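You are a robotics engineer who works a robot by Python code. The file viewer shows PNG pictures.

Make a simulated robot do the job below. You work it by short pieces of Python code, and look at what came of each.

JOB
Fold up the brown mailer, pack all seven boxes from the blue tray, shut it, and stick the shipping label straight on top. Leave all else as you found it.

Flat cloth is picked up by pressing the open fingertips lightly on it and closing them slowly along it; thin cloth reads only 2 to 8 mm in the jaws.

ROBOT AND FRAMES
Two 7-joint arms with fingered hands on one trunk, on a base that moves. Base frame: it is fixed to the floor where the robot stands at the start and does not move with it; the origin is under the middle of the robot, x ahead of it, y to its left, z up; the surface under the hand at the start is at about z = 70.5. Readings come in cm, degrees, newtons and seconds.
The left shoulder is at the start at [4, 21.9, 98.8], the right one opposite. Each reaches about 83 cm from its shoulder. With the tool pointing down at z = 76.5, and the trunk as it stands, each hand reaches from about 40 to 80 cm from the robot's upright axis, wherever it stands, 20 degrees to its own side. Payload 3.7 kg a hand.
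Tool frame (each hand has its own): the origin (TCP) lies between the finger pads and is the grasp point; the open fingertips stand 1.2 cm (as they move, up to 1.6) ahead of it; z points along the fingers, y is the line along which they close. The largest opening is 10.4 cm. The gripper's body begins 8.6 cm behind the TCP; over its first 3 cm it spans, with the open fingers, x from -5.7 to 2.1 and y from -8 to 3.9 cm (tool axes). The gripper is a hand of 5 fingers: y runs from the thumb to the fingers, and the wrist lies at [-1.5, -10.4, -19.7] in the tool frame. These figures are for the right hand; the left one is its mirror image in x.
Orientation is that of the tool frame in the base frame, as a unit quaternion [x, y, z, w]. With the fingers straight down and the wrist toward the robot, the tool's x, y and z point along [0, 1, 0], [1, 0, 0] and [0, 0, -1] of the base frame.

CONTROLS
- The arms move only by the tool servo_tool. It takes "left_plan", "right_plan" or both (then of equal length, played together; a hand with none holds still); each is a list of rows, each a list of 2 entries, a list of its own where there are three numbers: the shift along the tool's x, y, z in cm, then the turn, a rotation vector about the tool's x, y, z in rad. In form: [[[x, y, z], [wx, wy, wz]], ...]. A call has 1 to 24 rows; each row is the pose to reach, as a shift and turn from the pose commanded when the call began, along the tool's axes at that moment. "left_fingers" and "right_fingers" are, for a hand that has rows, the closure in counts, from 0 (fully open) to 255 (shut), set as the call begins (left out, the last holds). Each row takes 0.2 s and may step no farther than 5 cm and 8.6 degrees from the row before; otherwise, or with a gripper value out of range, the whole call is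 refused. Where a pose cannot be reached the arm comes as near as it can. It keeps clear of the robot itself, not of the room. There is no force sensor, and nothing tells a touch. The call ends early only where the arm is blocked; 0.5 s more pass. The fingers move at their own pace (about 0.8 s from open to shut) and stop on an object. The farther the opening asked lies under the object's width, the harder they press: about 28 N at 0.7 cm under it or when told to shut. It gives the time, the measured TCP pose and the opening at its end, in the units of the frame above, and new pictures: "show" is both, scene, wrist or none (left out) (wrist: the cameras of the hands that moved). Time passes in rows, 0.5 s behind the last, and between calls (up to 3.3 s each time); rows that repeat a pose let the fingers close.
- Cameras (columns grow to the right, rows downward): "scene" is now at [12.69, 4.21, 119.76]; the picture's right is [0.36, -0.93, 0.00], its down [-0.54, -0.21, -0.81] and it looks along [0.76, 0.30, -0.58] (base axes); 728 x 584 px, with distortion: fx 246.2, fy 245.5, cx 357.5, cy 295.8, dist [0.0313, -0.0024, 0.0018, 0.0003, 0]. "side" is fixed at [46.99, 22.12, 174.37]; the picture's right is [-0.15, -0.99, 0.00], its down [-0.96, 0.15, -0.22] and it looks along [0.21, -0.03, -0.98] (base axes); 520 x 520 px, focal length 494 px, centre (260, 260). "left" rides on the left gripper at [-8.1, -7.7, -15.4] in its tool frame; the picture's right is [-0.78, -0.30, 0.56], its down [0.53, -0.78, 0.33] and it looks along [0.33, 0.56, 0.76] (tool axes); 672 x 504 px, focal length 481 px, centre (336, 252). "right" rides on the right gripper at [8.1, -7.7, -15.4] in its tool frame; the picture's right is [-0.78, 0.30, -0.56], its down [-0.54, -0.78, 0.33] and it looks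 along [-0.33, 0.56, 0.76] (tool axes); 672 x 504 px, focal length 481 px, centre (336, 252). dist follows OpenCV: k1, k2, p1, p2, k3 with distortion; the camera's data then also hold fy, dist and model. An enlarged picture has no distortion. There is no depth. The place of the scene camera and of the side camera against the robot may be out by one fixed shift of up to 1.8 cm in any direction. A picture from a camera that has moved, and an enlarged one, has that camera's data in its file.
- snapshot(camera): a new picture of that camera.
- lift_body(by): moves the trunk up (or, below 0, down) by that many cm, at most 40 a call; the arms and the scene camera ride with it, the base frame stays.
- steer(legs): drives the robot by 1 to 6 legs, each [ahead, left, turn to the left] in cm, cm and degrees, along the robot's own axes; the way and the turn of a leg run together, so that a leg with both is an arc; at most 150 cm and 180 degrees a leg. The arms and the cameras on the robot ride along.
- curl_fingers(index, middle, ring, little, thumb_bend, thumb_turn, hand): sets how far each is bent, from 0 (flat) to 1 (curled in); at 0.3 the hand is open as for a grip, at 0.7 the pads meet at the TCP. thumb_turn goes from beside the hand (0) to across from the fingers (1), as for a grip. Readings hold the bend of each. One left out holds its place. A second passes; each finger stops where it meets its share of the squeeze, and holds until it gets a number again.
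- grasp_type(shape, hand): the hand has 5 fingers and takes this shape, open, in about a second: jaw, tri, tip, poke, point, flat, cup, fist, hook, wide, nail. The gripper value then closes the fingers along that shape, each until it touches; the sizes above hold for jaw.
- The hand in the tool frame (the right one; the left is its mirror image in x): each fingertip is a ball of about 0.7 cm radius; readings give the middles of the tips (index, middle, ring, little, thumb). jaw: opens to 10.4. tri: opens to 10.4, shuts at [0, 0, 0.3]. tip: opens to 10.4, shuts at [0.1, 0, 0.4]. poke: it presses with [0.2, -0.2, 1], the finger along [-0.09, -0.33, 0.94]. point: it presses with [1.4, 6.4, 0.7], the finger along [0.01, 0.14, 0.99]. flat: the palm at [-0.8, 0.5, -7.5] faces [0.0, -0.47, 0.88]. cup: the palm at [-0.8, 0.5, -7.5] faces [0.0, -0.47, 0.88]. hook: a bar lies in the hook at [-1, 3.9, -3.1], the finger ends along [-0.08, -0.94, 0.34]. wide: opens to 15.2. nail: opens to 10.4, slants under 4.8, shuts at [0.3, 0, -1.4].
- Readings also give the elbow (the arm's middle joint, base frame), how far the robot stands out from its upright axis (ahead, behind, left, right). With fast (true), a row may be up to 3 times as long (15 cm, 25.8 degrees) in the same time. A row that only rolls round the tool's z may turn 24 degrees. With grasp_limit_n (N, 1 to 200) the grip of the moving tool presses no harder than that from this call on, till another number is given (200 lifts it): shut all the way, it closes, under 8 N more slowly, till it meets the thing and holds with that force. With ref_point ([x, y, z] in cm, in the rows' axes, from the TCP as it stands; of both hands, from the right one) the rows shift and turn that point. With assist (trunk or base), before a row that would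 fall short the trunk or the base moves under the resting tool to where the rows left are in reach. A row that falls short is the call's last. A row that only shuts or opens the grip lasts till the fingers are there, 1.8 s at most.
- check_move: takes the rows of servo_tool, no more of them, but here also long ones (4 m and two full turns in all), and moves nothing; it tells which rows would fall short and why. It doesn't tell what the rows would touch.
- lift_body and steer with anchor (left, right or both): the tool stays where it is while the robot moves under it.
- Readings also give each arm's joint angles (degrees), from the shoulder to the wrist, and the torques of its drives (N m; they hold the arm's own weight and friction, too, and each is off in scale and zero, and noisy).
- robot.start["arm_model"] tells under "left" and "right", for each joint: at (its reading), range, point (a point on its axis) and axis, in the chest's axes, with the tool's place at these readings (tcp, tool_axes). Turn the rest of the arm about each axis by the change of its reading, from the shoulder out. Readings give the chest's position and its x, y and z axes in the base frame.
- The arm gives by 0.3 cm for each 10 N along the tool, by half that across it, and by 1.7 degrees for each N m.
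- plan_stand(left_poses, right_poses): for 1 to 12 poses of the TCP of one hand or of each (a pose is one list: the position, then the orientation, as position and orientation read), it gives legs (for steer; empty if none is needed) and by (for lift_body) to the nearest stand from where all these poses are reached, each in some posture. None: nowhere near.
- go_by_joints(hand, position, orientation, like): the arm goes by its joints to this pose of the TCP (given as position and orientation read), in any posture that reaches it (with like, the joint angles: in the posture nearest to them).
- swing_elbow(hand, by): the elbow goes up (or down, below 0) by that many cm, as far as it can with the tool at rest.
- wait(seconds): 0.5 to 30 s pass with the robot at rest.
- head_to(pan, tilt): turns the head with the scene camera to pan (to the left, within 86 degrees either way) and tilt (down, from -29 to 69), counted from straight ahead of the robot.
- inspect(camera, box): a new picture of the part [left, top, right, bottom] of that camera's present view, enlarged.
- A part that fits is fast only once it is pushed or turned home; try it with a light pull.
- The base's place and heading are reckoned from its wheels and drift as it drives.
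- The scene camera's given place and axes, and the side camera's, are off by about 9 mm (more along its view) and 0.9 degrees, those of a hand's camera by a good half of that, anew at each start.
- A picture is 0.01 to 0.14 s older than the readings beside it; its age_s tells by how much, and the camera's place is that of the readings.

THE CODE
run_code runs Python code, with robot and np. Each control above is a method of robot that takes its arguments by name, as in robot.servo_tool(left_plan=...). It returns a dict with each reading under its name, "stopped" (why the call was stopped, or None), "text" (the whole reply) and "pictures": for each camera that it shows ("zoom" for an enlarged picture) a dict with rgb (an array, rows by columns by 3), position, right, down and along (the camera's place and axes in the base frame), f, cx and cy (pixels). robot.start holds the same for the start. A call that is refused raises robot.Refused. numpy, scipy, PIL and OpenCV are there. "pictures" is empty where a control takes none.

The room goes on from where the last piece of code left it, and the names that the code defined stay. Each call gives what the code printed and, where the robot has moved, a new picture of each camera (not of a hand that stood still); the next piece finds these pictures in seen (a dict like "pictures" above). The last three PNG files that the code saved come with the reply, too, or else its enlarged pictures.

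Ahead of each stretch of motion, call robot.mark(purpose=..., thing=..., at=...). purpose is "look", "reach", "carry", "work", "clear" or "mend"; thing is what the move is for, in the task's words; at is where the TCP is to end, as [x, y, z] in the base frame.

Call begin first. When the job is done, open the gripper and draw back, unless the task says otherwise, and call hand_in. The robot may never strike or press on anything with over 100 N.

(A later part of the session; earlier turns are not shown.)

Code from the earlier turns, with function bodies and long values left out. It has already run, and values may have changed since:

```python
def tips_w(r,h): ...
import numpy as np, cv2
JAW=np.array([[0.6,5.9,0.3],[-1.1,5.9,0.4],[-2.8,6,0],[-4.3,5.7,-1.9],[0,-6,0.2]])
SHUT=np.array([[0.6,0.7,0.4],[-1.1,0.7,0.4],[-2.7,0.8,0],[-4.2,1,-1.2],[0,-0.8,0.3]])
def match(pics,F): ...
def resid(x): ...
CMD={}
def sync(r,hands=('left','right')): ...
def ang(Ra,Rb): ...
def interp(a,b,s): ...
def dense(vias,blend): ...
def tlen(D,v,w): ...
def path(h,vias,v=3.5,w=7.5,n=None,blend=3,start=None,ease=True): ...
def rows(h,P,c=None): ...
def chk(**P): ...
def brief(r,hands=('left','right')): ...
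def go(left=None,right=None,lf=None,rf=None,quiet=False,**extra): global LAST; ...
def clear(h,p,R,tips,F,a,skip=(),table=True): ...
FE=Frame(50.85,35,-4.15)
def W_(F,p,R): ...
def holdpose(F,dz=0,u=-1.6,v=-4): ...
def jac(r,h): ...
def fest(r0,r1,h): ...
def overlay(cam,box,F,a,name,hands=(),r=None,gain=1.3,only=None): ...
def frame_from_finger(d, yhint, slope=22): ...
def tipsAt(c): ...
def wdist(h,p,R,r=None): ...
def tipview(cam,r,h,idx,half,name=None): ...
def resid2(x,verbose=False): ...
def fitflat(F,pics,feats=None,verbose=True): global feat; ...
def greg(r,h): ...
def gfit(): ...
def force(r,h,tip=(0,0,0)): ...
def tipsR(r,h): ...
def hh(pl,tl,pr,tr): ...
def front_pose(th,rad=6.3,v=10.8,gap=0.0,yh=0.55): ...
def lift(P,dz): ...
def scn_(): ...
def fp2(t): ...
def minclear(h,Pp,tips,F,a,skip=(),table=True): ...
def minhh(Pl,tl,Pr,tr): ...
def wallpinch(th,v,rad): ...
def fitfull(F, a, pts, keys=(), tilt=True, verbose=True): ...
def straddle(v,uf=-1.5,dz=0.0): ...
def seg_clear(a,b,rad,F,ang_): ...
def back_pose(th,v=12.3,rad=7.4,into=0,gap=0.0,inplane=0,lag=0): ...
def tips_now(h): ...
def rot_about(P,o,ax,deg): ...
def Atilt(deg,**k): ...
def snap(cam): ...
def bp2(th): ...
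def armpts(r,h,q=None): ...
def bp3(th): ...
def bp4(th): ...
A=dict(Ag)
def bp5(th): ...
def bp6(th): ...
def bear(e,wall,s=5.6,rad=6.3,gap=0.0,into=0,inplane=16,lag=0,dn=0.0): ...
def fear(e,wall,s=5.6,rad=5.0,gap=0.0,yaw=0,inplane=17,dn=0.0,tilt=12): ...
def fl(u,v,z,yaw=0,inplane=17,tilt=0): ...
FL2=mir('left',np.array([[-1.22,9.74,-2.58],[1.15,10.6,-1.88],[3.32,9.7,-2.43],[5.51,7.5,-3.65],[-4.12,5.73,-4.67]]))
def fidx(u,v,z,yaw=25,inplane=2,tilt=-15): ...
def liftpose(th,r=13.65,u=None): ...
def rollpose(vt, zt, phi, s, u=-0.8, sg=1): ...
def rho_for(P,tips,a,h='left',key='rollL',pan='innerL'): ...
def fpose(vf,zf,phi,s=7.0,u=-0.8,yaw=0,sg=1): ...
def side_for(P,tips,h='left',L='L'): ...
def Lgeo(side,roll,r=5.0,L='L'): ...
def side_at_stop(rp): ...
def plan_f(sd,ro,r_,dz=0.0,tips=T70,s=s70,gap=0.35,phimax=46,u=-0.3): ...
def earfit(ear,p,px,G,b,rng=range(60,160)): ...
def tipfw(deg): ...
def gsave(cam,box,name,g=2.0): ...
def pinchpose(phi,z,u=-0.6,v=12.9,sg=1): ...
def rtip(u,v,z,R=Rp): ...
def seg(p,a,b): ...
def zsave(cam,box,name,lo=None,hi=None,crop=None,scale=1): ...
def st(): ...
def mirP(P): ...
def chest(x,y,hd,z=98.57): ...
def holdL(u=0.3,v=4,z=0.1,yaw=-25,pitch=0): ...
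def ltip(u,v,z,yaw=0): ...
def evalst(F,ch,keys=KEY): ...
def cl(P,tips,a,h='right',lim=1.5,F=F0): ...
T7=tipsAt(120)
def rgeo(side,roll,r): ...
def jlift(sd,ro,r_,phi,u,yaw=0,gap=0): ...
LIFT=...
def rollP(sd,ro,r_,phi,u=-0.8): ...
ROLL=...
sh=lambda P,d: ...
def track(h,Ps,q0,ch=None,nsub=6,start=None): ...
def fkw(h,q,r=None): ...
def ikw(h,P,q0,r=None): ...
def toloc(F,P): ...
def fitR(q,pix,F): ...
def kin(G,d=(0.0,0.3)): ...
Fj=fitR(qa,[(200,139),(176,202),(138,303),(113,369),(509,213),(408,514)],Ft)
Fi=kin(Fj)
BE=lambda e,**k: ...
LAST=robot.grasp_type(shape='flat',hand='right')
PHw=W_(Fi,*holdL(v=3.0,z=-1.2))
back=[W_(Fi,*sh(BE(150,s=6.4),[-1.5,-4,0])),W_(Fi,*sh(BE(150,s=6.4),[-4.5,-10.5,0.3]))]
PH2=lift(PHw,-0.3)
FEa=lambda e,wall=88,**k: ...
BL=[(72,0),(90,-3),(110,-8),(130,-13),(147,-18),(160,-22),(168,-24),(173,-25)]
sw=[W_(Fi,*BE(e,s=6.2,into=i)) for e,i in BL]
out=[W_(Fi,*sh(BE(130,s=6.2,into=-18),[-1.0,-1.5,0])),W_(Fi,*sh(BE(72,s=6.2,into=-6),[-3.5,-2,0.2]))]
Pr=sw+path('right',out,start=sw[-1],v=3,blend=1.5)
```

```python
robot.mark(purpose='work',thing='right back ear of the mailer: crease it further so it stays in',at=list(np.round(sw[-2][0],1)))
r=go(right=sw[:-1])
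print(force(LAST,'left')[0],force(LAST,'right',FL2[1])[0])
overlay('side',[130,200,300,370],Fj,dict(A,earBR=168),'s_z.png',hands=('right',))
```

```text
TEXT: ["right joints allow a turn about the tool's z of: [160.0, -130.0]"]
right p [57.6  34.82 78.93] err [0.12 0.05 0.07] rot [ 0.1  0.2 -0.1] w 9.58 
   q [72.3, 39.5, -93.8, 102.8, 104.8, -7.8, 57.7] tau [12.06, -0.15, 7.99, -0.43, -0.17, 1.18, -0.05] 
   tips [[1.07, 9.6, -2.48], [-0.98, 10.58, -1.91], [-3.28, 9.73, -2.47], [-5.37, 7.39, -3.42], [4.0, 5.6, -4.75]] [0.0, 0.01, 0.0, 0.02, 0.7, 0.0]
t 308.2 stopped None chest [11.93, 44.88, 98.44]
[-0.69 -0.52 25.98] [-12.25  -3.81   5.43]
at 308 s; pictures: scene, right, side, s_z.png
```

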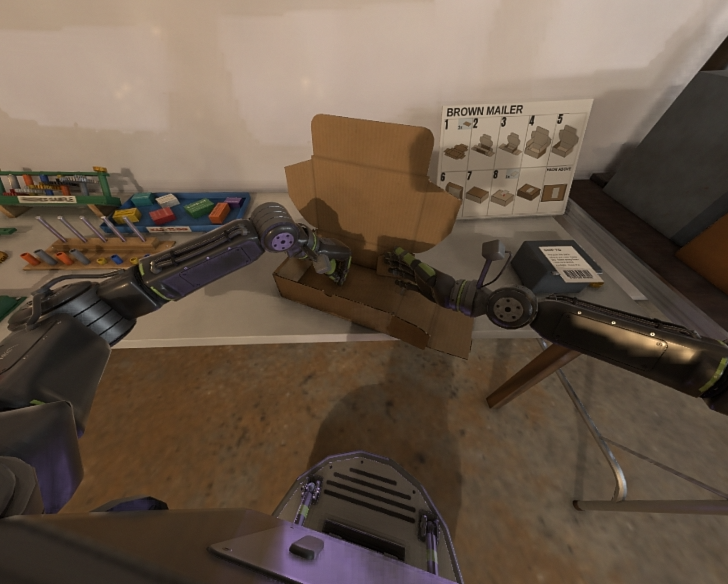

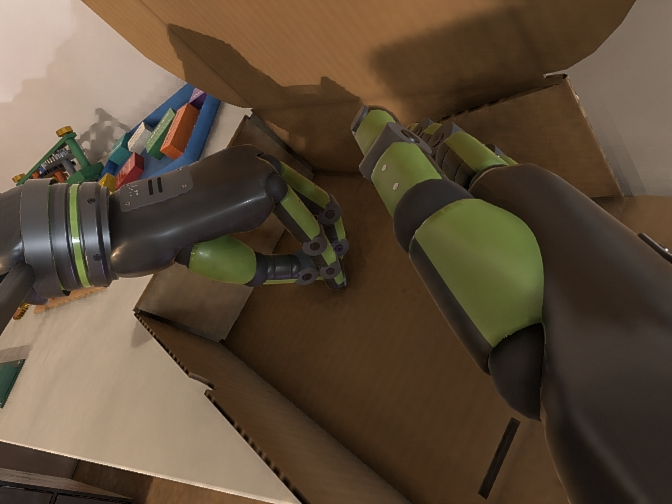

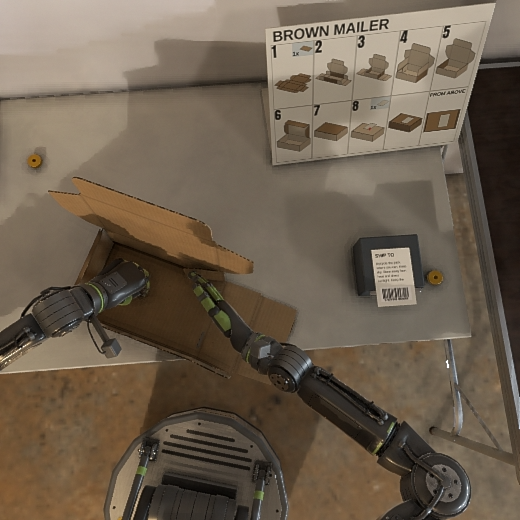

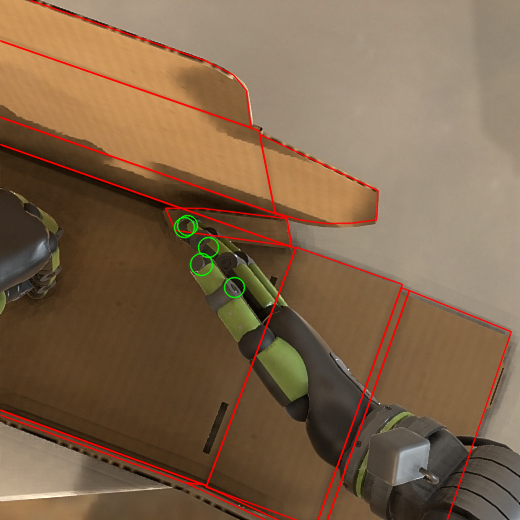

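```python
def tipto(P,tgt,tip=FL2[1]): return (np.array(tgt,float)-P[1]@tip,P[1])
Pf0=FEa(-9,tilt=6)
vias=[sh(BE(130,s=6.2,into=-18),[-1.0,-1.5,0]),tipto(BE(72,into=-8),[-1,-18,6.0]),tipto(interp(BE(72),Pf0,0.7),[-7,-24.0,5.8]),tipto(Pf0,[-11.8,-23.5,5.4]),tipto(Pf0,[-11.9,-19.2,5.3])]
Pr=path('right',[W_(Fi,*P) for P in vias],v=3.3,blend=1.5)
A.update(earFR=-9,earBR=82)
print(len(Pr),minclear('right',Pr,FL2,Fi,A,skip=('earBR',)))
robot.mark(purpose='reach',thing='right front ear of the mailer',at=list(np.round(Pr[-1][0],1)))
r=go(right=Pr)
overlay('side',[130,230,300,400],Fj,A,'s_z.png',hands=('right',))
```

```text
12 {'earFR': (1.04, 'middle', 10), 'innerR': (1.54, 'little', 8), 'base': (1.67, 'little', 0), 'sideR': (1.75, 'little', 1), 'stripR': (1.81, 'little', 4), 'table': (1.93, 'little', 0), 'back': (2.33, 'middle', 0)}
TEXT: ["right joints allow a turn about the tool's z of: [180.0, -190.0]"]
right p [34.64 29.22 77.88] err [-0.13 -0.08 -0.05] rot [-0.2 -0.2 -0.1] w 9.58 
   q [37.3, 69.1, -63.3, 126.5, 133.2, -35.7, 7.6] tau [5.6, 5.06, 6.39, 1.42, 0.44, 0.36, -0.14] 
   tips [[1.07, 9.6, -2.48], [-1.07, 10.63, -1.97], [-3.28, 9.73, -2.47], [-5.54, 7.26, -3.3], [4.0, 5.6, -4.75]] [0.0, 0.0, 0.0, 0.02, 0.7, 0.0]
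t 311.0 stopped None chest [11.94, 44.92, 98.35]
at 311 s; pictures: scene, right, side, s_z.png
```

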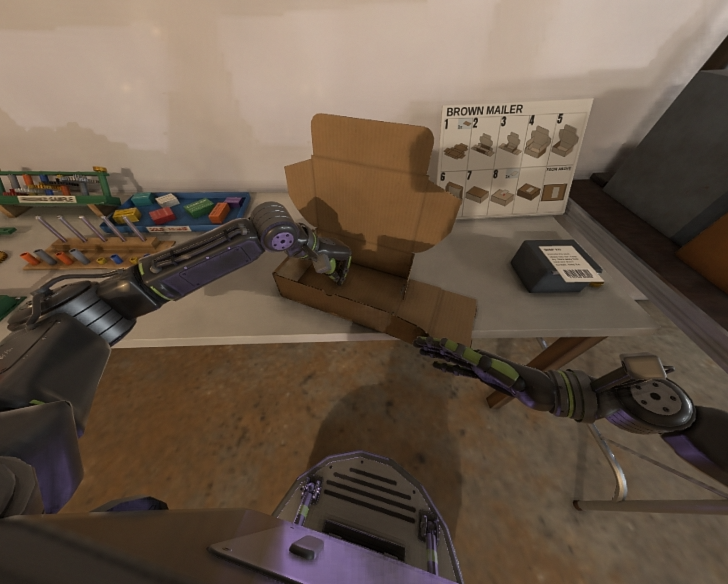

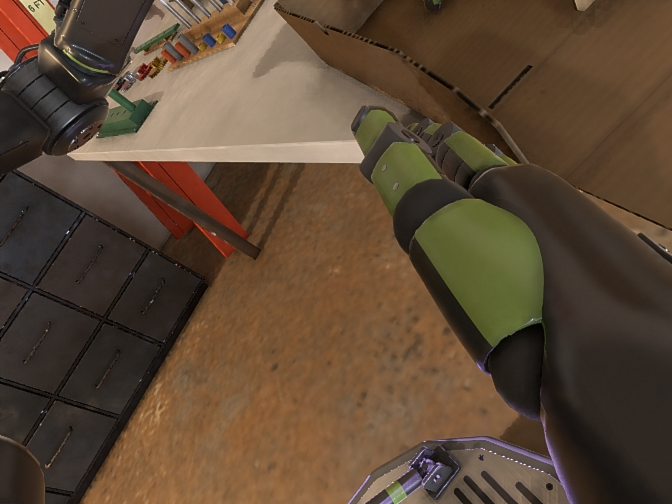

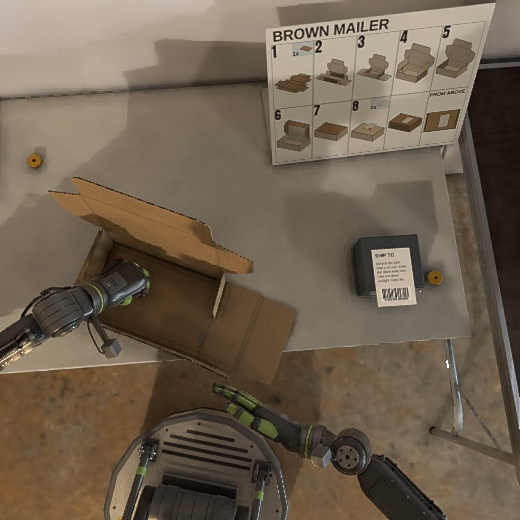

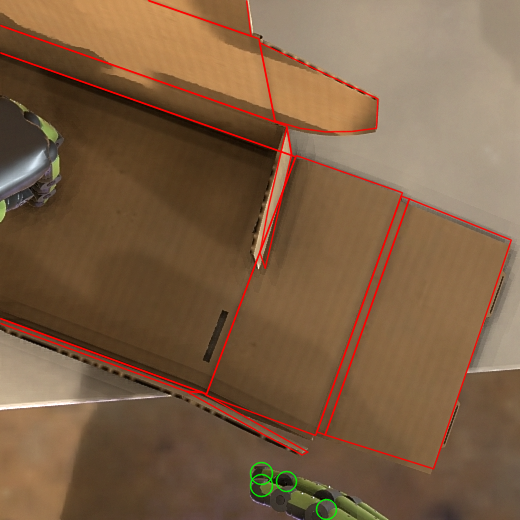

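```python
FL_=[(-9,89,0),(6,90,0),(22,90,0),(38,90,0),(54,90,0),(70,89,0),(86,88,0),(102,87,-2),(118,87,-6),(133,86.5,-10),(146,86.5,-13),(157,86.5,-16),(164,86.5,-18),(168,86.5,-18)]
A.update(earBR=85,front=86.5)
swf=[W_(Fi,*FEa(e,wall=w,yaw=y,tilt=6,s=6.2)) for e,w,y in FL_]
print(minclear('right',swf,FL2,Fi,dict(A,earFR=180),skip=('earFR',)))
robot.mark(purpose='work',thing='right front ear of the mailer: fold it in',at=list(np.round(swf[-1][0],1)))
r=go(right=swf)
print(force(LAST,'left')[0],force(LAST,'right',FL2[1])[0])
overlay('side',[110,230,280,400],Fj,dict(A,earFR=168),'s_z.png',hands=('right',))
```

```text
{'innerR': (1.11, 'little', 2), 'stripR': (1.14, 'little', 4), 'sideR': (1.24, 'little', 5), 'front': (1.27, 'middle', 13), 'table': (1.46, 'little', 4), 'base': (1.53, 'little', 13)}
TEXT: ["right joints allow a turn about the tool's z of: [140.0, -100.0]"]
right p [46.04 34.56 79.04] err [ 0.13  0.05 -0.09] rot [ 0.1 -0.3 -0.2] w 9.58 
   q [57.0, 37.4, -69.6, 95.2, 131.7, -58.3, 16.4] tau [11.21, 0.29, 7.39, 1.13, 0.83, 0.1, -0.21] 
   tips [[1.07, 9.6, -2.48], [-1.0, 10.68, -1.99], [-3.28, 9.73, -2.47], [-5.54, 7.26, -3.3], [4.0, 5.6, -4.75]] [0.0, 0.0, 0.0, 0.02, 0.7, 0.0]
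t 314.3 stopped None chest [12.02, 44.79, 98.49]
[-0.7  -0.76 25.95] [-0.2  -1.6   1.51]
at 314 s; pictures: scene, right, side, s_z.png
```

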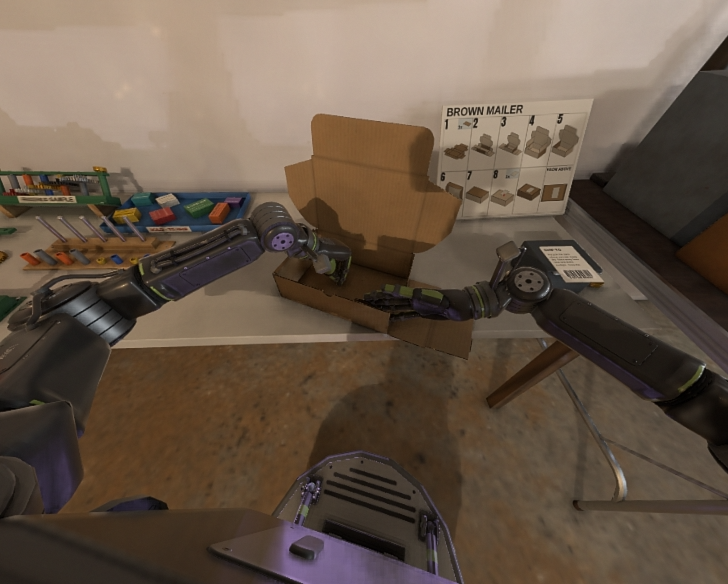

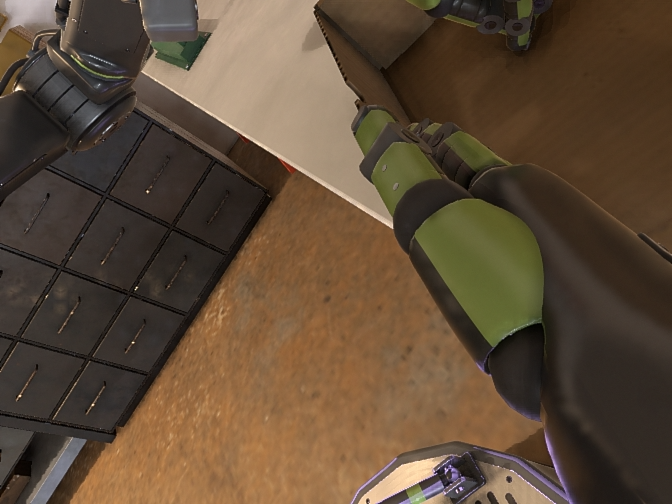

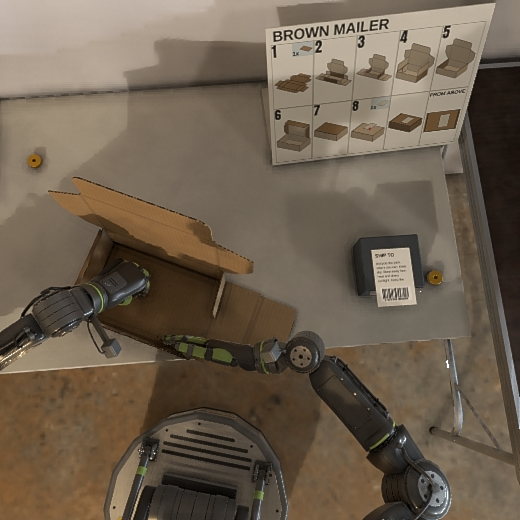

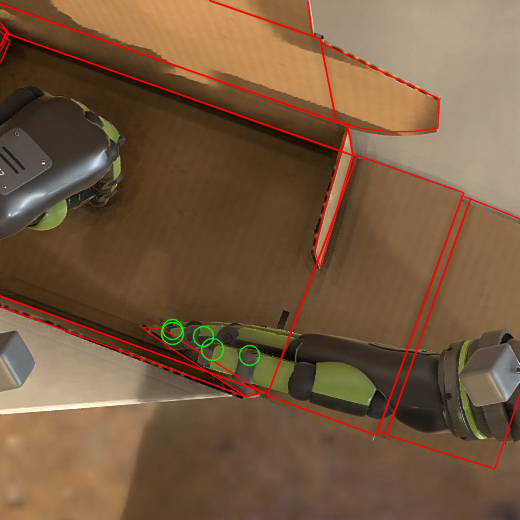

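```python
A.update(earFR=85)
J0=jlift(*LIFT[0]); Jst=sh(J0,[-2.5,-6.0,0.5])
o1=sh(FEa(125,wall=87,yaw=-10,tilt=6,s=6.2),[0.4,-1.0,0]); o2=tipto(FEa(80,wall=87,yaw=-3,tilt=6),[-2.3,-16.5,5.9]); 
o3=tipto(interp(o2,Jst,0.3),[-4.5,-24.5,8.5]); o4=tipto(interp(o2,Jst,0.72),[-7.5,-32.5,8.0])
Pr=path('right',[W_(Fi,*P) for P in [o1,o2,o3,o4,Jst]],v=3.8,w=8,blend=2)
print(len(Pr),minclear('right',Pr,FL2,Fi,A,skip=('earFR',)))
print('stage',cl(Jst,JAW,A,lim=6,F=Fi),cl(Jst,FL2,A,lim=6,F=Fi))
for row in LIFT[:5]:
    P=jlift(*row); print(row,cl(P,T7,dict(A,sideR=row[0],rollR=row[1]),lim=2.5,F=Fi),round(wdist('right',*W_(Fi,*P)),1))
seq2=[jlift(*r_) for r_ in LIFT]+[rollP(*r_) for r_ in ROLL[1::2]]+[pinchpose(8,2.1,sg=-1)]
_=chk(right=Pr[1::2]+[Pr[-1]]+[W_(Fi,*P) for P in seq2])
for i,(q,e,er) in enumerate(track('right',[Pr[-1]]+[W_(Fi,*P) for P in seq2[:5]],LAST['right_joint angles'],start=CMD['right'])): 
    p,R,PP=fkw('right',q); print(q.round(0),round(e,1),'elbow',PP[3].round(0),'wrist',PP[5].round(0),FE.l(PP[5]).round(0))
```

```text
17 {'sideR': (1.55, 'little', 0), 'base': (1.57, 'little', 0), 'stripR': (1.77, 'little', 2), 'table': (1.81, 'little', 0), 'innerR': (1.89, 'little', 2)}
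stage {} {}
(0, 0, 6.0, 80, -6.0, 20, 3.0) {'innerR': (0.91, 'middleM'), 'table': (1.01, 'little')} 50.9
(0, 0, 6.0, 80, -6.0, 20, 1.9) {'innerR': (-0.12, 'middleM'), 'table': (0.98, 'ring')} 50.0
(10, 0, 6.0, 76, -6.0, 18, 1.5) {'innerR': (-0.12, 'middleM'), 'table': (1.1, 'ring')} 46.9
(20, 1, 6.0, 72, -5.8, 14, 1.2) {'innerR': (-0.02, 'middleM')} 44.7
(31, 2, 6.0, 68, -5.0, 9, 0.9) {'innerR': (0.01, 'middle')} 43.5
every row is in reach
right fingertips at the last pose, as now bent (base frame): [[61.7, 39.0, 76.3], [64.1, 39.0, 76.1], [65.6, 37.0, 76.3], [66.3, 33.7, 76.9], [57.1, 36.6, 78.0]]
[  -6.    8.   20.   77.  128.  -91. -107.] 0.0 elbow [ 5. 19. 67.] wrist [26.  0. 57.] [-23. -37. -13.]
[  -2.    3.   15.   75.  123.  -86. -110.] 0.0 elbow [ 8. 20. 67.] wrist [31.  4. 57.] [-18. -32. -14.]
[  -3.    3.   15.   78.  123.  -85. -108.] 0.0 elbow [ 8. 21. 67.] wrist [31.  4. 58.] [-18. -32. -13.]
[  -4.    6.   14.   87.  121.  -80. -100.] 0.0 elbow [ 7. 19. 67.] wrist [31.  3. 62.] [-18. -33.  -8.]
[ -3.  10.  12.  94. 119. -78. -91.] 0.0 elbow [ 7. 17. 67.] wrist [32.  2. 67.] [-17. -34.  -4.]
[  2.  14.   9.  97. 117. -77. -82.] 0.0 elbow [ 9. 14. 68.] wrist [34.  1. 72.] [-14. -35.   1.]
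at 314 s; pictures: scene, side
```

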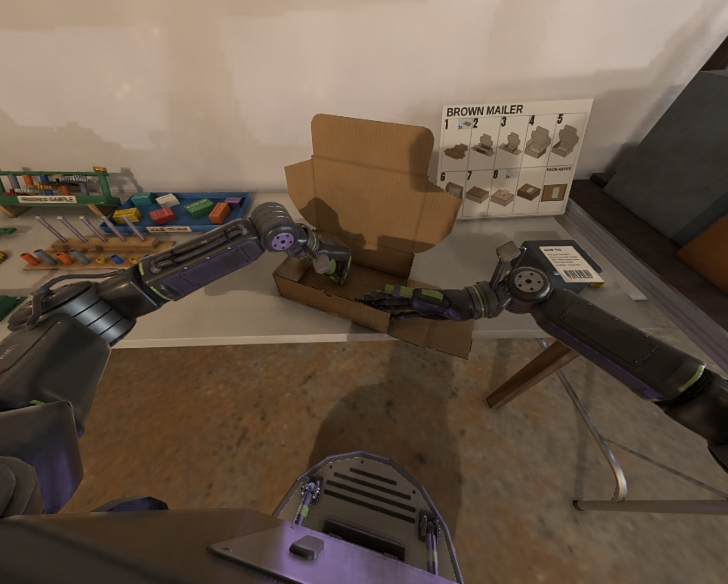

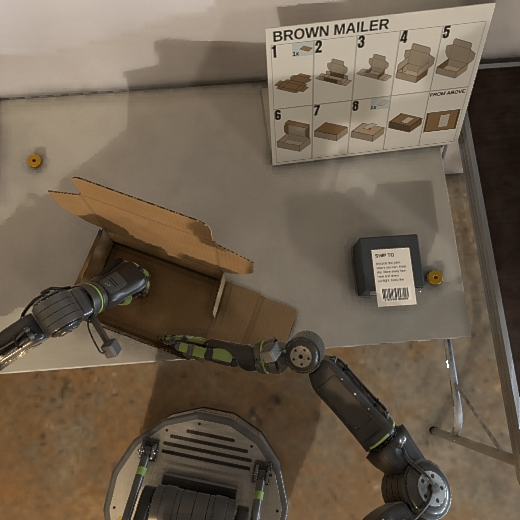

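```python
robot.mark(purpose='reach',thing='right side panel of the mailer',at=list(np.round(W_(Fi,*J0)[0],1)))
r=go(right=Pr)
LAST=robot.grasp_type(shape='jaw',hand='right')
overlay('side',[130,230,330,430],Fj,A,'s_z.png',hands=('right',))
print(force(LAST,'left')[0],force(LAST,'right',JAW[1])[0])
```

```text
TEXT: ["right joints allow a turn about the tool's z of: [130.0, -90.0]"]
right p [40.47 15.33 64.1 ] err [-0.08  0.1   0.  ] rot [-0.  -0.1 -0.1] w 9.58 
   q [-9.0, 19.8, 4.2, 77.4, 143.9, -81.9, -116.7] tau [2.1, 3.08, 3.15, 3.7, 0.68, -0.43, 0.18] 
   tips [[1.07, 9.6, -2.48], [-1.02, 10.29, -1.61], [-3.28, 9.73, -2.47], [-5.42, 7.39, -3.41], [4.0, 5.6, -4.75]] [0.0, 0.01, 0.0, 0.02, 0.7, 0.0]
t 318.1 stopped None chest [11.88, 44.76, 98.31]
[ 0.77 -1.19 24.82] [3.96 3.09 3.38]
at 319 s; pictures: scene, right, side, s_z.png
```

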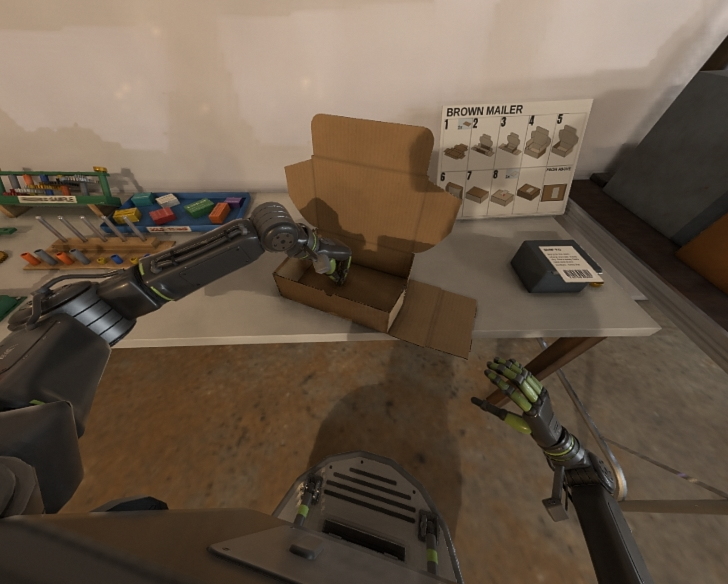

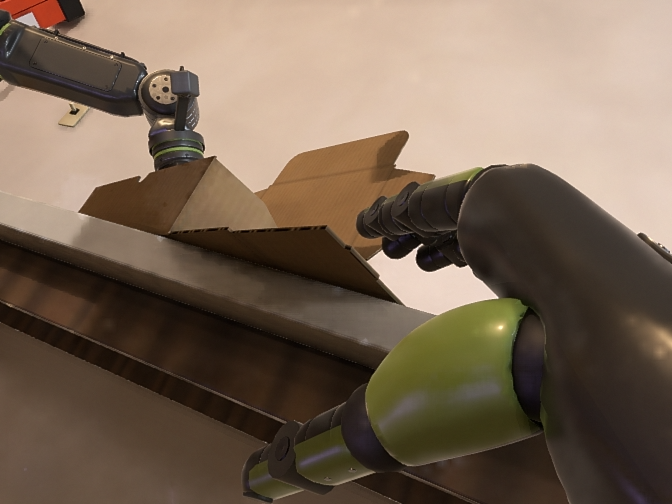

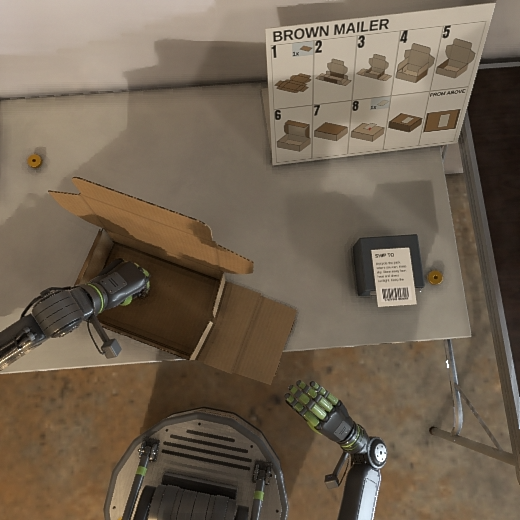

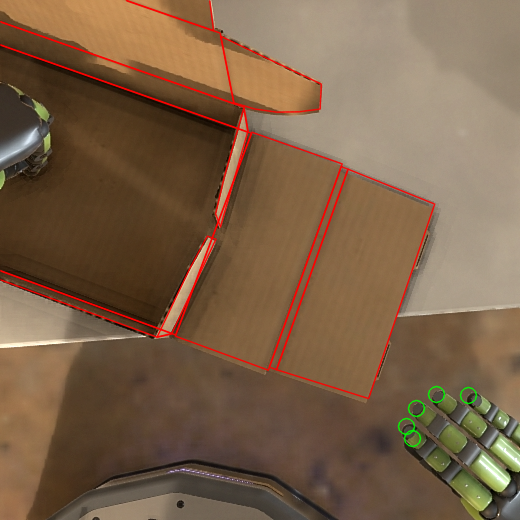

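```python
A.update(earFR=86,earBR=85)
JL=[W_(Fi,*jlift(*r_)) for r_ in LIFT]
Pin=path('right',[W_(Fi,*sh(J0,[-1.0,-2.5,0.0])),JL[0]],v=2.0)
Pup=path('right',JL[1:6],start=JL[0],v=2.0,w=5,blend=0.5)
robot.mark(purpose='work',thing='right side wall of the mailer: fold it up',at=list(np.round(JL[-1][0],1)))
print(len(Pin),len(Pup))
r=go(right=Pin+Pup,rf=120,grasp_limit_n=200)
print(force(LAST,'left')[0],force(LAST,'right',T7[1])[0])
overlay('side',[130,230,330,430],Fj,dict(A,sideR=45,rollR=4),'s_z.png',hands=('right',))
```

```text
5 9
TEXT: ["right joints allow a turn about the tool's z of: [50.0, -130.0]"]
right p [49.13 20.5  77.48] err [ 0.01  0.04 -0.1 ] rot [ 0.2 -0.1 -0.1] w 5.51 
   q [11.8, 33.4, -12.5, 98.7, 130.6, -60.2, -81.8] tau [6.98, 3.07, 5.12, 3.17, 0.97, 0.38, 0.06] 
   tips [[0.6, 3.49, 0.37], [-1.13, 3.53, 0.37], [-2.72, 3.48, -0.01], [-4.33, 3.66, -1.16], [0.05, -3.5, 0.33]] [0.49, 0.49, 0.49, 0.49, 0.49, 1.0]
t 322.2 stopped None chest [11.92, 44.74, 98.29]
[-0.02 -0.38 25.55] [0.03 1.82 0.98]
at 322 s; pictures: scene, right, side, s_z.png
```

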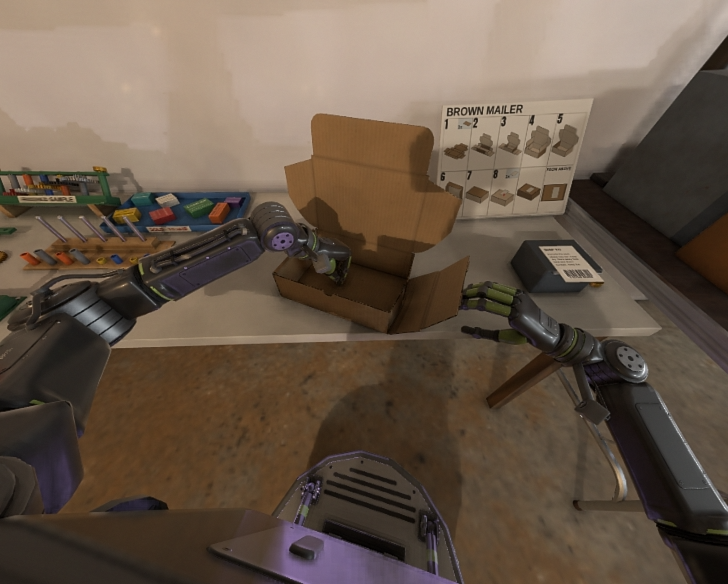

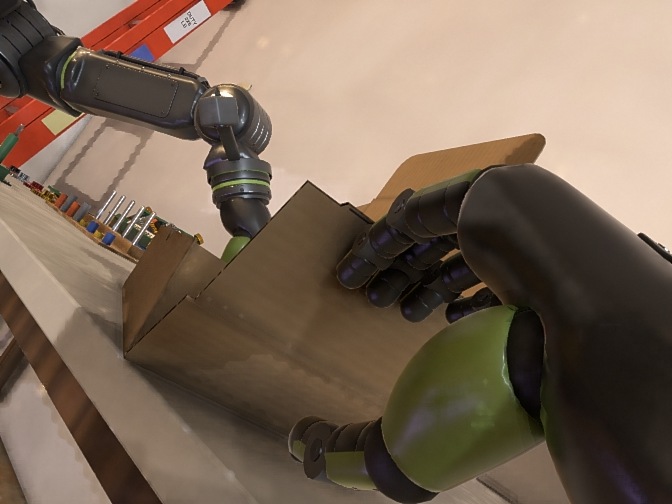

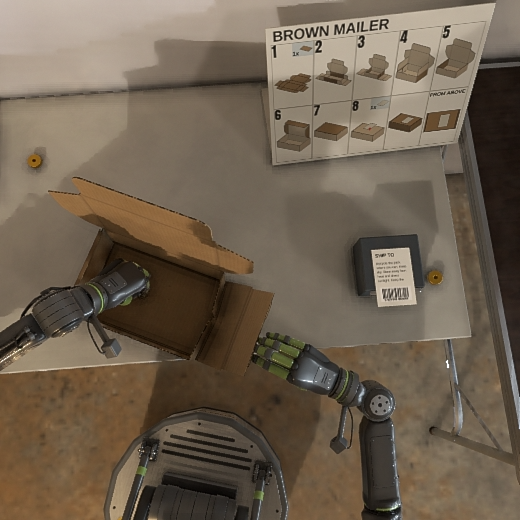

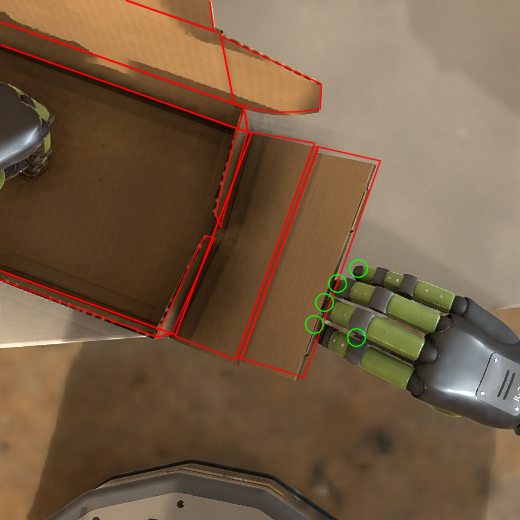

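```python
RL=[W_(Fi,*rollP(*r_)) for r_ in ROLL]
Pr=path('right',JL[6:]+RL[:4],v=2.0,w=5,blend=0.5)
print(len(Pr),minhh([CMD['left']],SHUT,Pr,T7))
robot.mark(purpose='work',thing='right side wall of the mailer: stand it up and roll the inner wall over the ears',at=list(np.round(RL[-1][0],1)))
r=go(right=Pr)
print(force(LAST,'left')[0],force(LAST,'right',T7[1])[0])
overlay('side',[130,230,300,400],Fj,dict(A,sideR=90,rollR=60),'s_z.png',hands=('right',),only=('base','sideR','stripR','innerR'))
q=zsave('scene',[340,220,480,350],'c_z.png')
```

```text
13 (8.6, 'palm', 'middle', 12)
TEXT: ["right joints allow a turn about the tool's z of: [180.0, -150.0]"]
right p [58.76 31.78 81.07] err [0.02 0.06 0.05] rot [ 0.4 -0.2 -0.1] w 5.55 
   q [50.3, 28.2, -46.1, 96.2, 97.9, -51.5, -41.0] tau [12.22, -1.7, 5.92, 1.68, 0.22, 0.66, 0.08] 
   tips [[0.6, 3.49, 0.37], [-1.16, 3.41, 0.29], [-2.72, 3.48, -0.01], [-4.33, 3.66, -1.16], [0.05, -3.5, 0.33]] [0.48, 0.49, 0.49, 0.49, 0.49, 1.0]
t 325.1 stopped None chest [12.04, 44.81, 98.4]
[ 0.25 -1.62 24.95] [-4.63 -4.95  4.42]
at 325 s; pictures: scene, right, side, s_z.png, c_z.png
```

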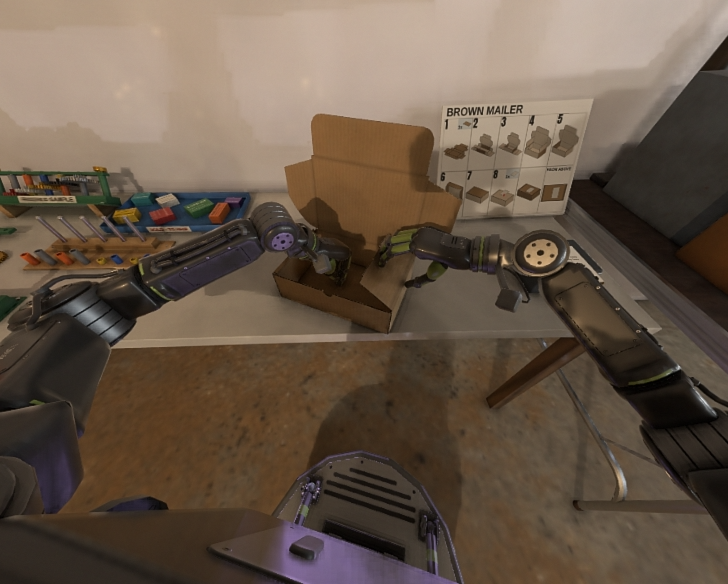

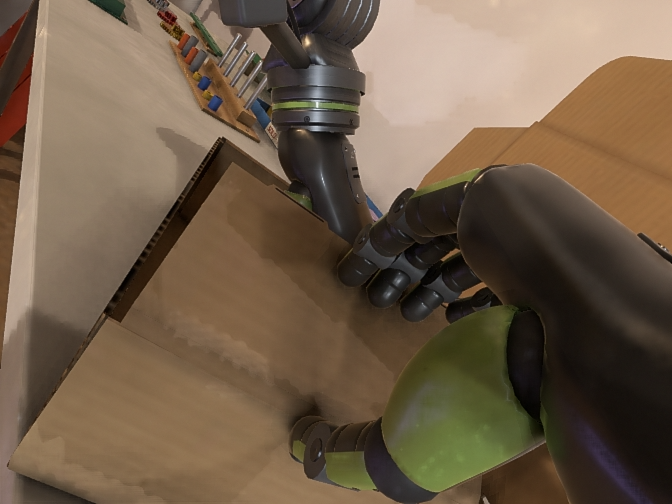

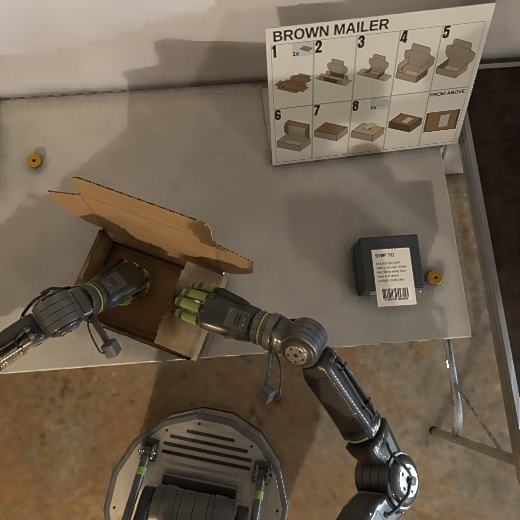

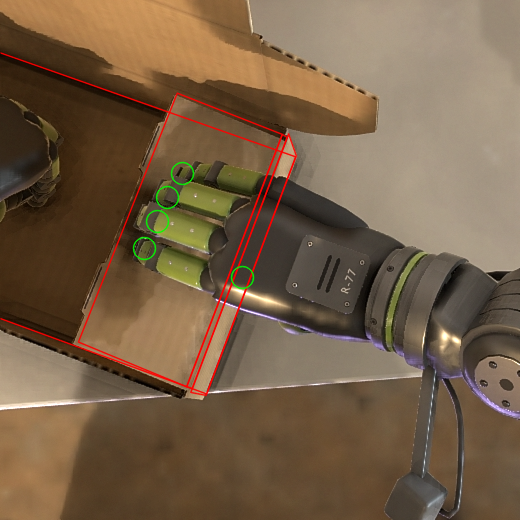

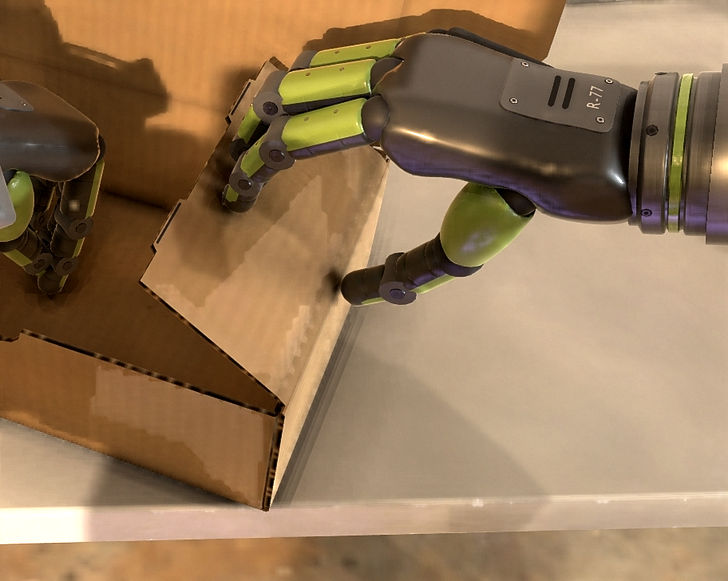

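```python
Pr=path('right',RL[4:7],v=1.6,w=5,blend=0.5)
print(len(Pr),minhh([CMD['left']],SHUT,Pr,T7))
r=go(right=Pr)
print(force(LAST,'left')[0],force(LAST,'right',T7[1])[0])
overlay('side',[130,230,300,400],Fj,dict(A,sideR=90,rollR=105),'s_z.png',hands=('right',),only=('base','sideR','stripR','innerR'))
q=zsave('scene',[340,220,480,350],'c_z.png')
```

```text
8 (5.4, 'palm', 'middleM', 7)
TEXT: ["right joints allow a turn about the tool's z of: [200.0, -100.0]"]
right p [59.08 32.61 78.58] err [-0.09  0.11  0.23] rot [-0.  -0.2  0. ] w 5.64 
   q [67.8, 20.4, -60.8, 89.5, 83.0, -69.0, -21.4] tau [12.8, -2.11, 6.57, 0.56, -0.17, 0.66, 0.03] 
   tips [[0.6, 3.49, 0.37], [-1.09, 3.39, 0.31], [-2.72, 3.48, -0.01], [-4.33, 3.66, -1.16], [-0.01, -3.57, 0.32]] [0.49, 0.49, 0.49, 0.49, 0.48, 1.0]
t 327.2 stopped None chest [12.07, 44.85, 98.4]
[-1.13 -0.61 26.55] [-4.45 -3.89  7.86]
at 327 s; pictures: scene, right, side, s_z.png, c_z.png
```

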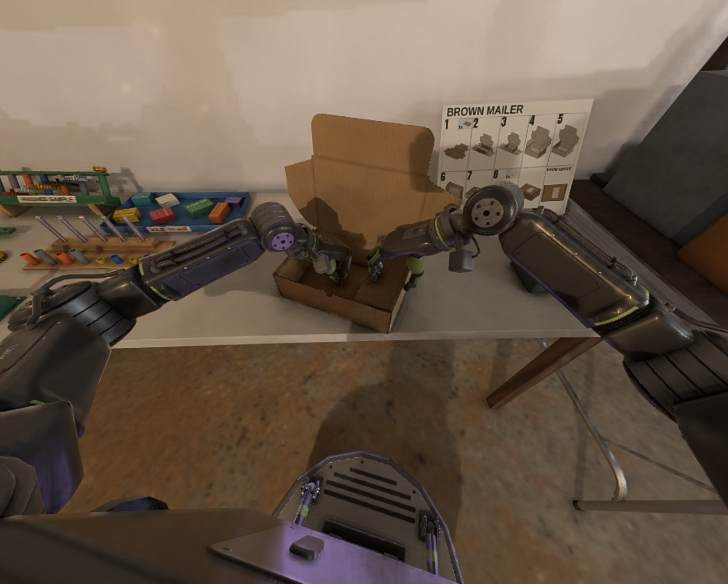

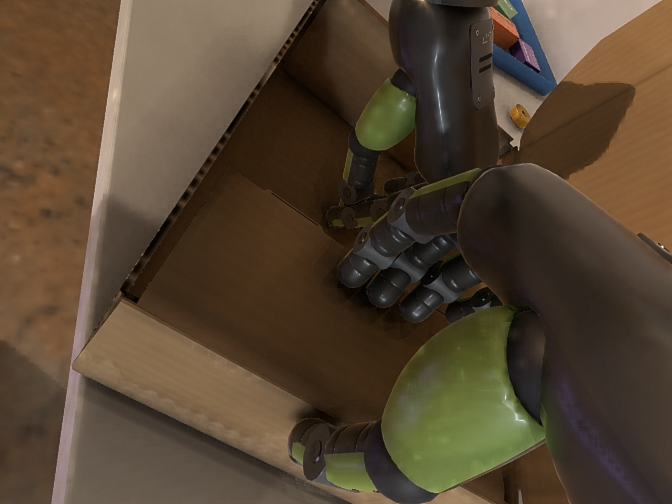

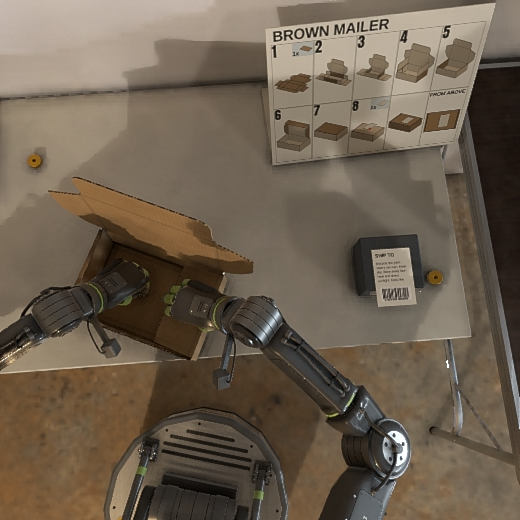

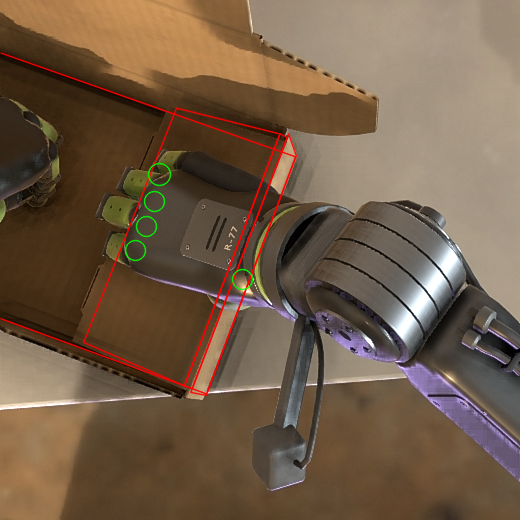

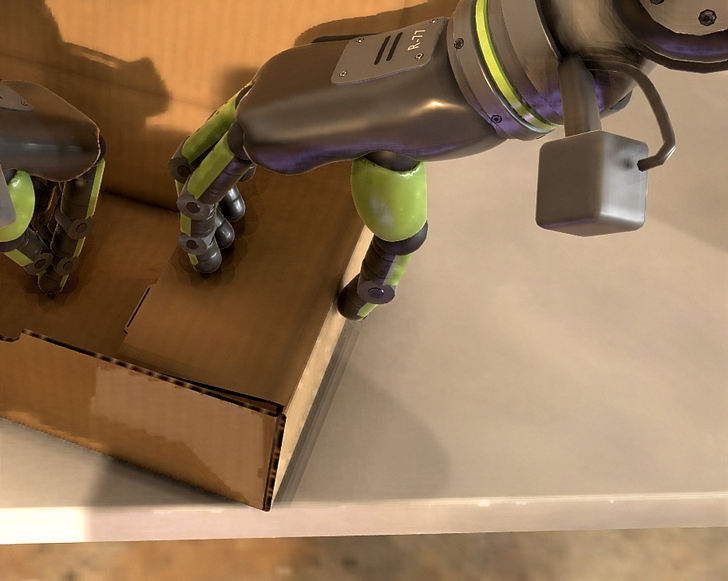

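```python
T5=tipsAt(170); T9=tipsAt(242)
C1=W_(Fi,*fpose(8.55,3.9,4,u=-0.7,sg=-1)); C2=W_(Fi,*pinchpose(5,2.35,u=-0.5,v=12.7,sg=-1)); C3=W_(Fi,*pinchpose(6,2.0,u=-0.5,v=13.0,sg=-1))
for P,T in [(RL[7],T7),(RL[8],T7),(C1,T7),(C1,T5),(C2,T5),(C3,T9)]:
    aa=dict(A,sideR=90); rho=rho_for(P,T,aa,'right','rollR','innerR')
    print(rho,Fi.l(P[0]+T@P[1].T)[[1,4]].round(2).tolist(),{k:v for k,v in clear('right',*P,T,Fi,dict(aa,rollR=min(rho or 180,180))).items() if v[0]<1})
Pr=path('right',[RL[7],RL[8],C1],v=1.3,w=5,blend=0.5)
r=go(right=Pr,quiet=True); print(force(LAST,'left')[0],force(LAST,'right',T7[1])[0], Fi.l(tips_w(LAST,'right'))[[1,4]].round(2).tolist())
q=zsave('scene',[340,220,480,350],'c_z.png')
```

```text
120 [[0.3, -7.23, 6.18], [-0.8, -14.23, 5.84]] {'earFR': (-0.22, 'thumb'), 'sideR': (0.05, 'thumb'), 'innerR': (0.11, 'middle'), 'stripR': (0.66, 'thumb'), 'earBR': (0.89, 'thumb')}
134 [[0.3, -7.87, 4.7], [-0.8, -14.87, 4.36]] {'innerR': (0.03, 'middle'), 'earFR': (0.42, 'thumb'), 'sideR': (0.69, 'thumb')}
144 [[0.4, -8.4, 3.91], [-0.7, -15.4, 3.57]] {'innerR': (0.18, 'middle'), 'earFR': (0.95, 'thumb')}
152 [[0.4, -9.41, 3.84], [-0.7, -14.38, 3.63]] {'earFR': (-0.07, 'thumb'), 'innerR': (0.1, 'middle'), 'sideR': (0.2, 'thumb'), 'earBR': (0.7, 'thumb')}
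166 [[0.6, -10.27, 2.16], [-0.5, -15.23, 1.86]] {'innerR': (0.15, 'middle'), 'earFR': (0.78, 'thumb'), 'earBR': (0.99, 'thumb')}
182 [[0.6, -12.03, 1.7], [-0.5, -14.06, 1.59]] {'earFR': (-0.39, 'thumb'), 'sideR': (-0.12, 'thumb'), 'innerR': (-0.11, 'index'), 'earBR': (0.27, 'thumb'), 'stripR': (0.51, 'littleP'), 'base': (0.74, 'middle'), 'table': (0.89, 'thumb')}
TEXT: ["right joints allow a turn about the tool's z of: [200.0, -130.0]"]
[-0.74 -1.46 25.82] [-3.34 -2.23  8.68] [[0.49, -8.21, 4.01], [-0.65, -15.29, 3.63]]
at 329 s; pictures: scene, right, side, c_z.png
```

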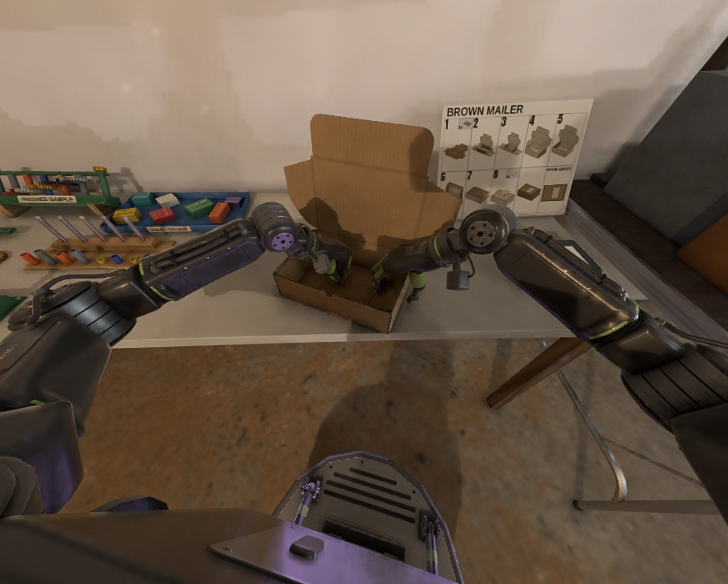

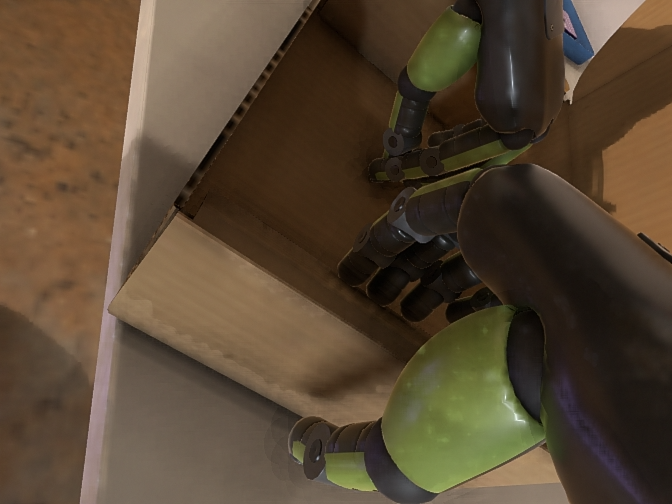

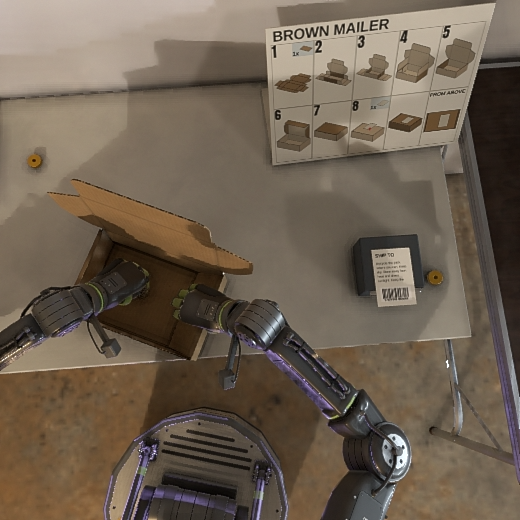

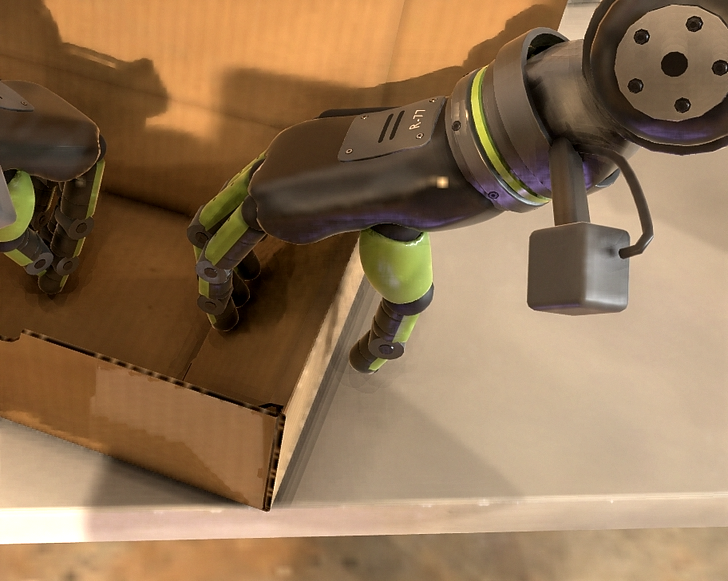

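```python
r=go(right=path('right',[C2],n=3),rf=170,quiet=True)
r=go(right=[interp(C2,C3,0.6),C3],rf=242)
def st2():
    print('right tips',Fi.l(tips_w(LAST,'right')).round(2).tolist()); print('left tips',Fi.l(tips_w(LAST,'left'))[:3].round(2).tolist())
    print('FL',force(LAST,'left',JAW[1] if LAST['left_gripper_width']>5 else (0,0,0))[0], 'FR',force(LAST,'right')[0])
st2()
q=zsave('scene',[340,220,480,350],'c_z.png')
overlay('side',[140,250,260,370],Fj,dict(A,sideR=90,rollR=180),'s_z.png',hands=(),only=('base',),gain=1.8)
```

```text
TEXT: ["right joints allow a turn about the tool's z of: [190.0, -130.0]"]
TEXT: ["right joints allow a turn about the tool's z of: [190.0, -140.0]"]
right p [58.56 30.61 72.84] err [0.26 0.33 0.34] rot [ 0.3 -0.2  0.3] w 3.03 
   q [61.2, 23.8, -61.6, 89.7, 81.9, -64.9, -27.4] tau [11.15, 1.5, 5.08, -0.38, -0.24, -0.71, -0.06] 
   tips [[0.62, 2.41, 0.38], [-1.15, 2.36, 0.46], [-2.68, 2.4, -0.04], [-4.3, 2.11, -1.15], [0.14, -1.33, 0.09]] [0.57, 0.57, 0.57, 0.61, 0.61, 1.0]
t 330.8 stopped None chest [11.99, 44.86, 98.46]
right tips [[-1.06, -10.18, 2.23], [0.71, -10.21, 2.15], [2.24, -10.22, 2.65], [3.86, -10.62, 3.72], [-0.56, -13.93, 2.1]]
left tips [[0.05, 2.29, 1.16], [1.03, 3.65, 1.03], [1.96, 5.16, 1.24]]
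FL [-0.89 -1.85 26.07] FR [ 0.93  1.5  10.18]
at 331 s; pictures: scene, right, side, c_z.png, s_z.png
```

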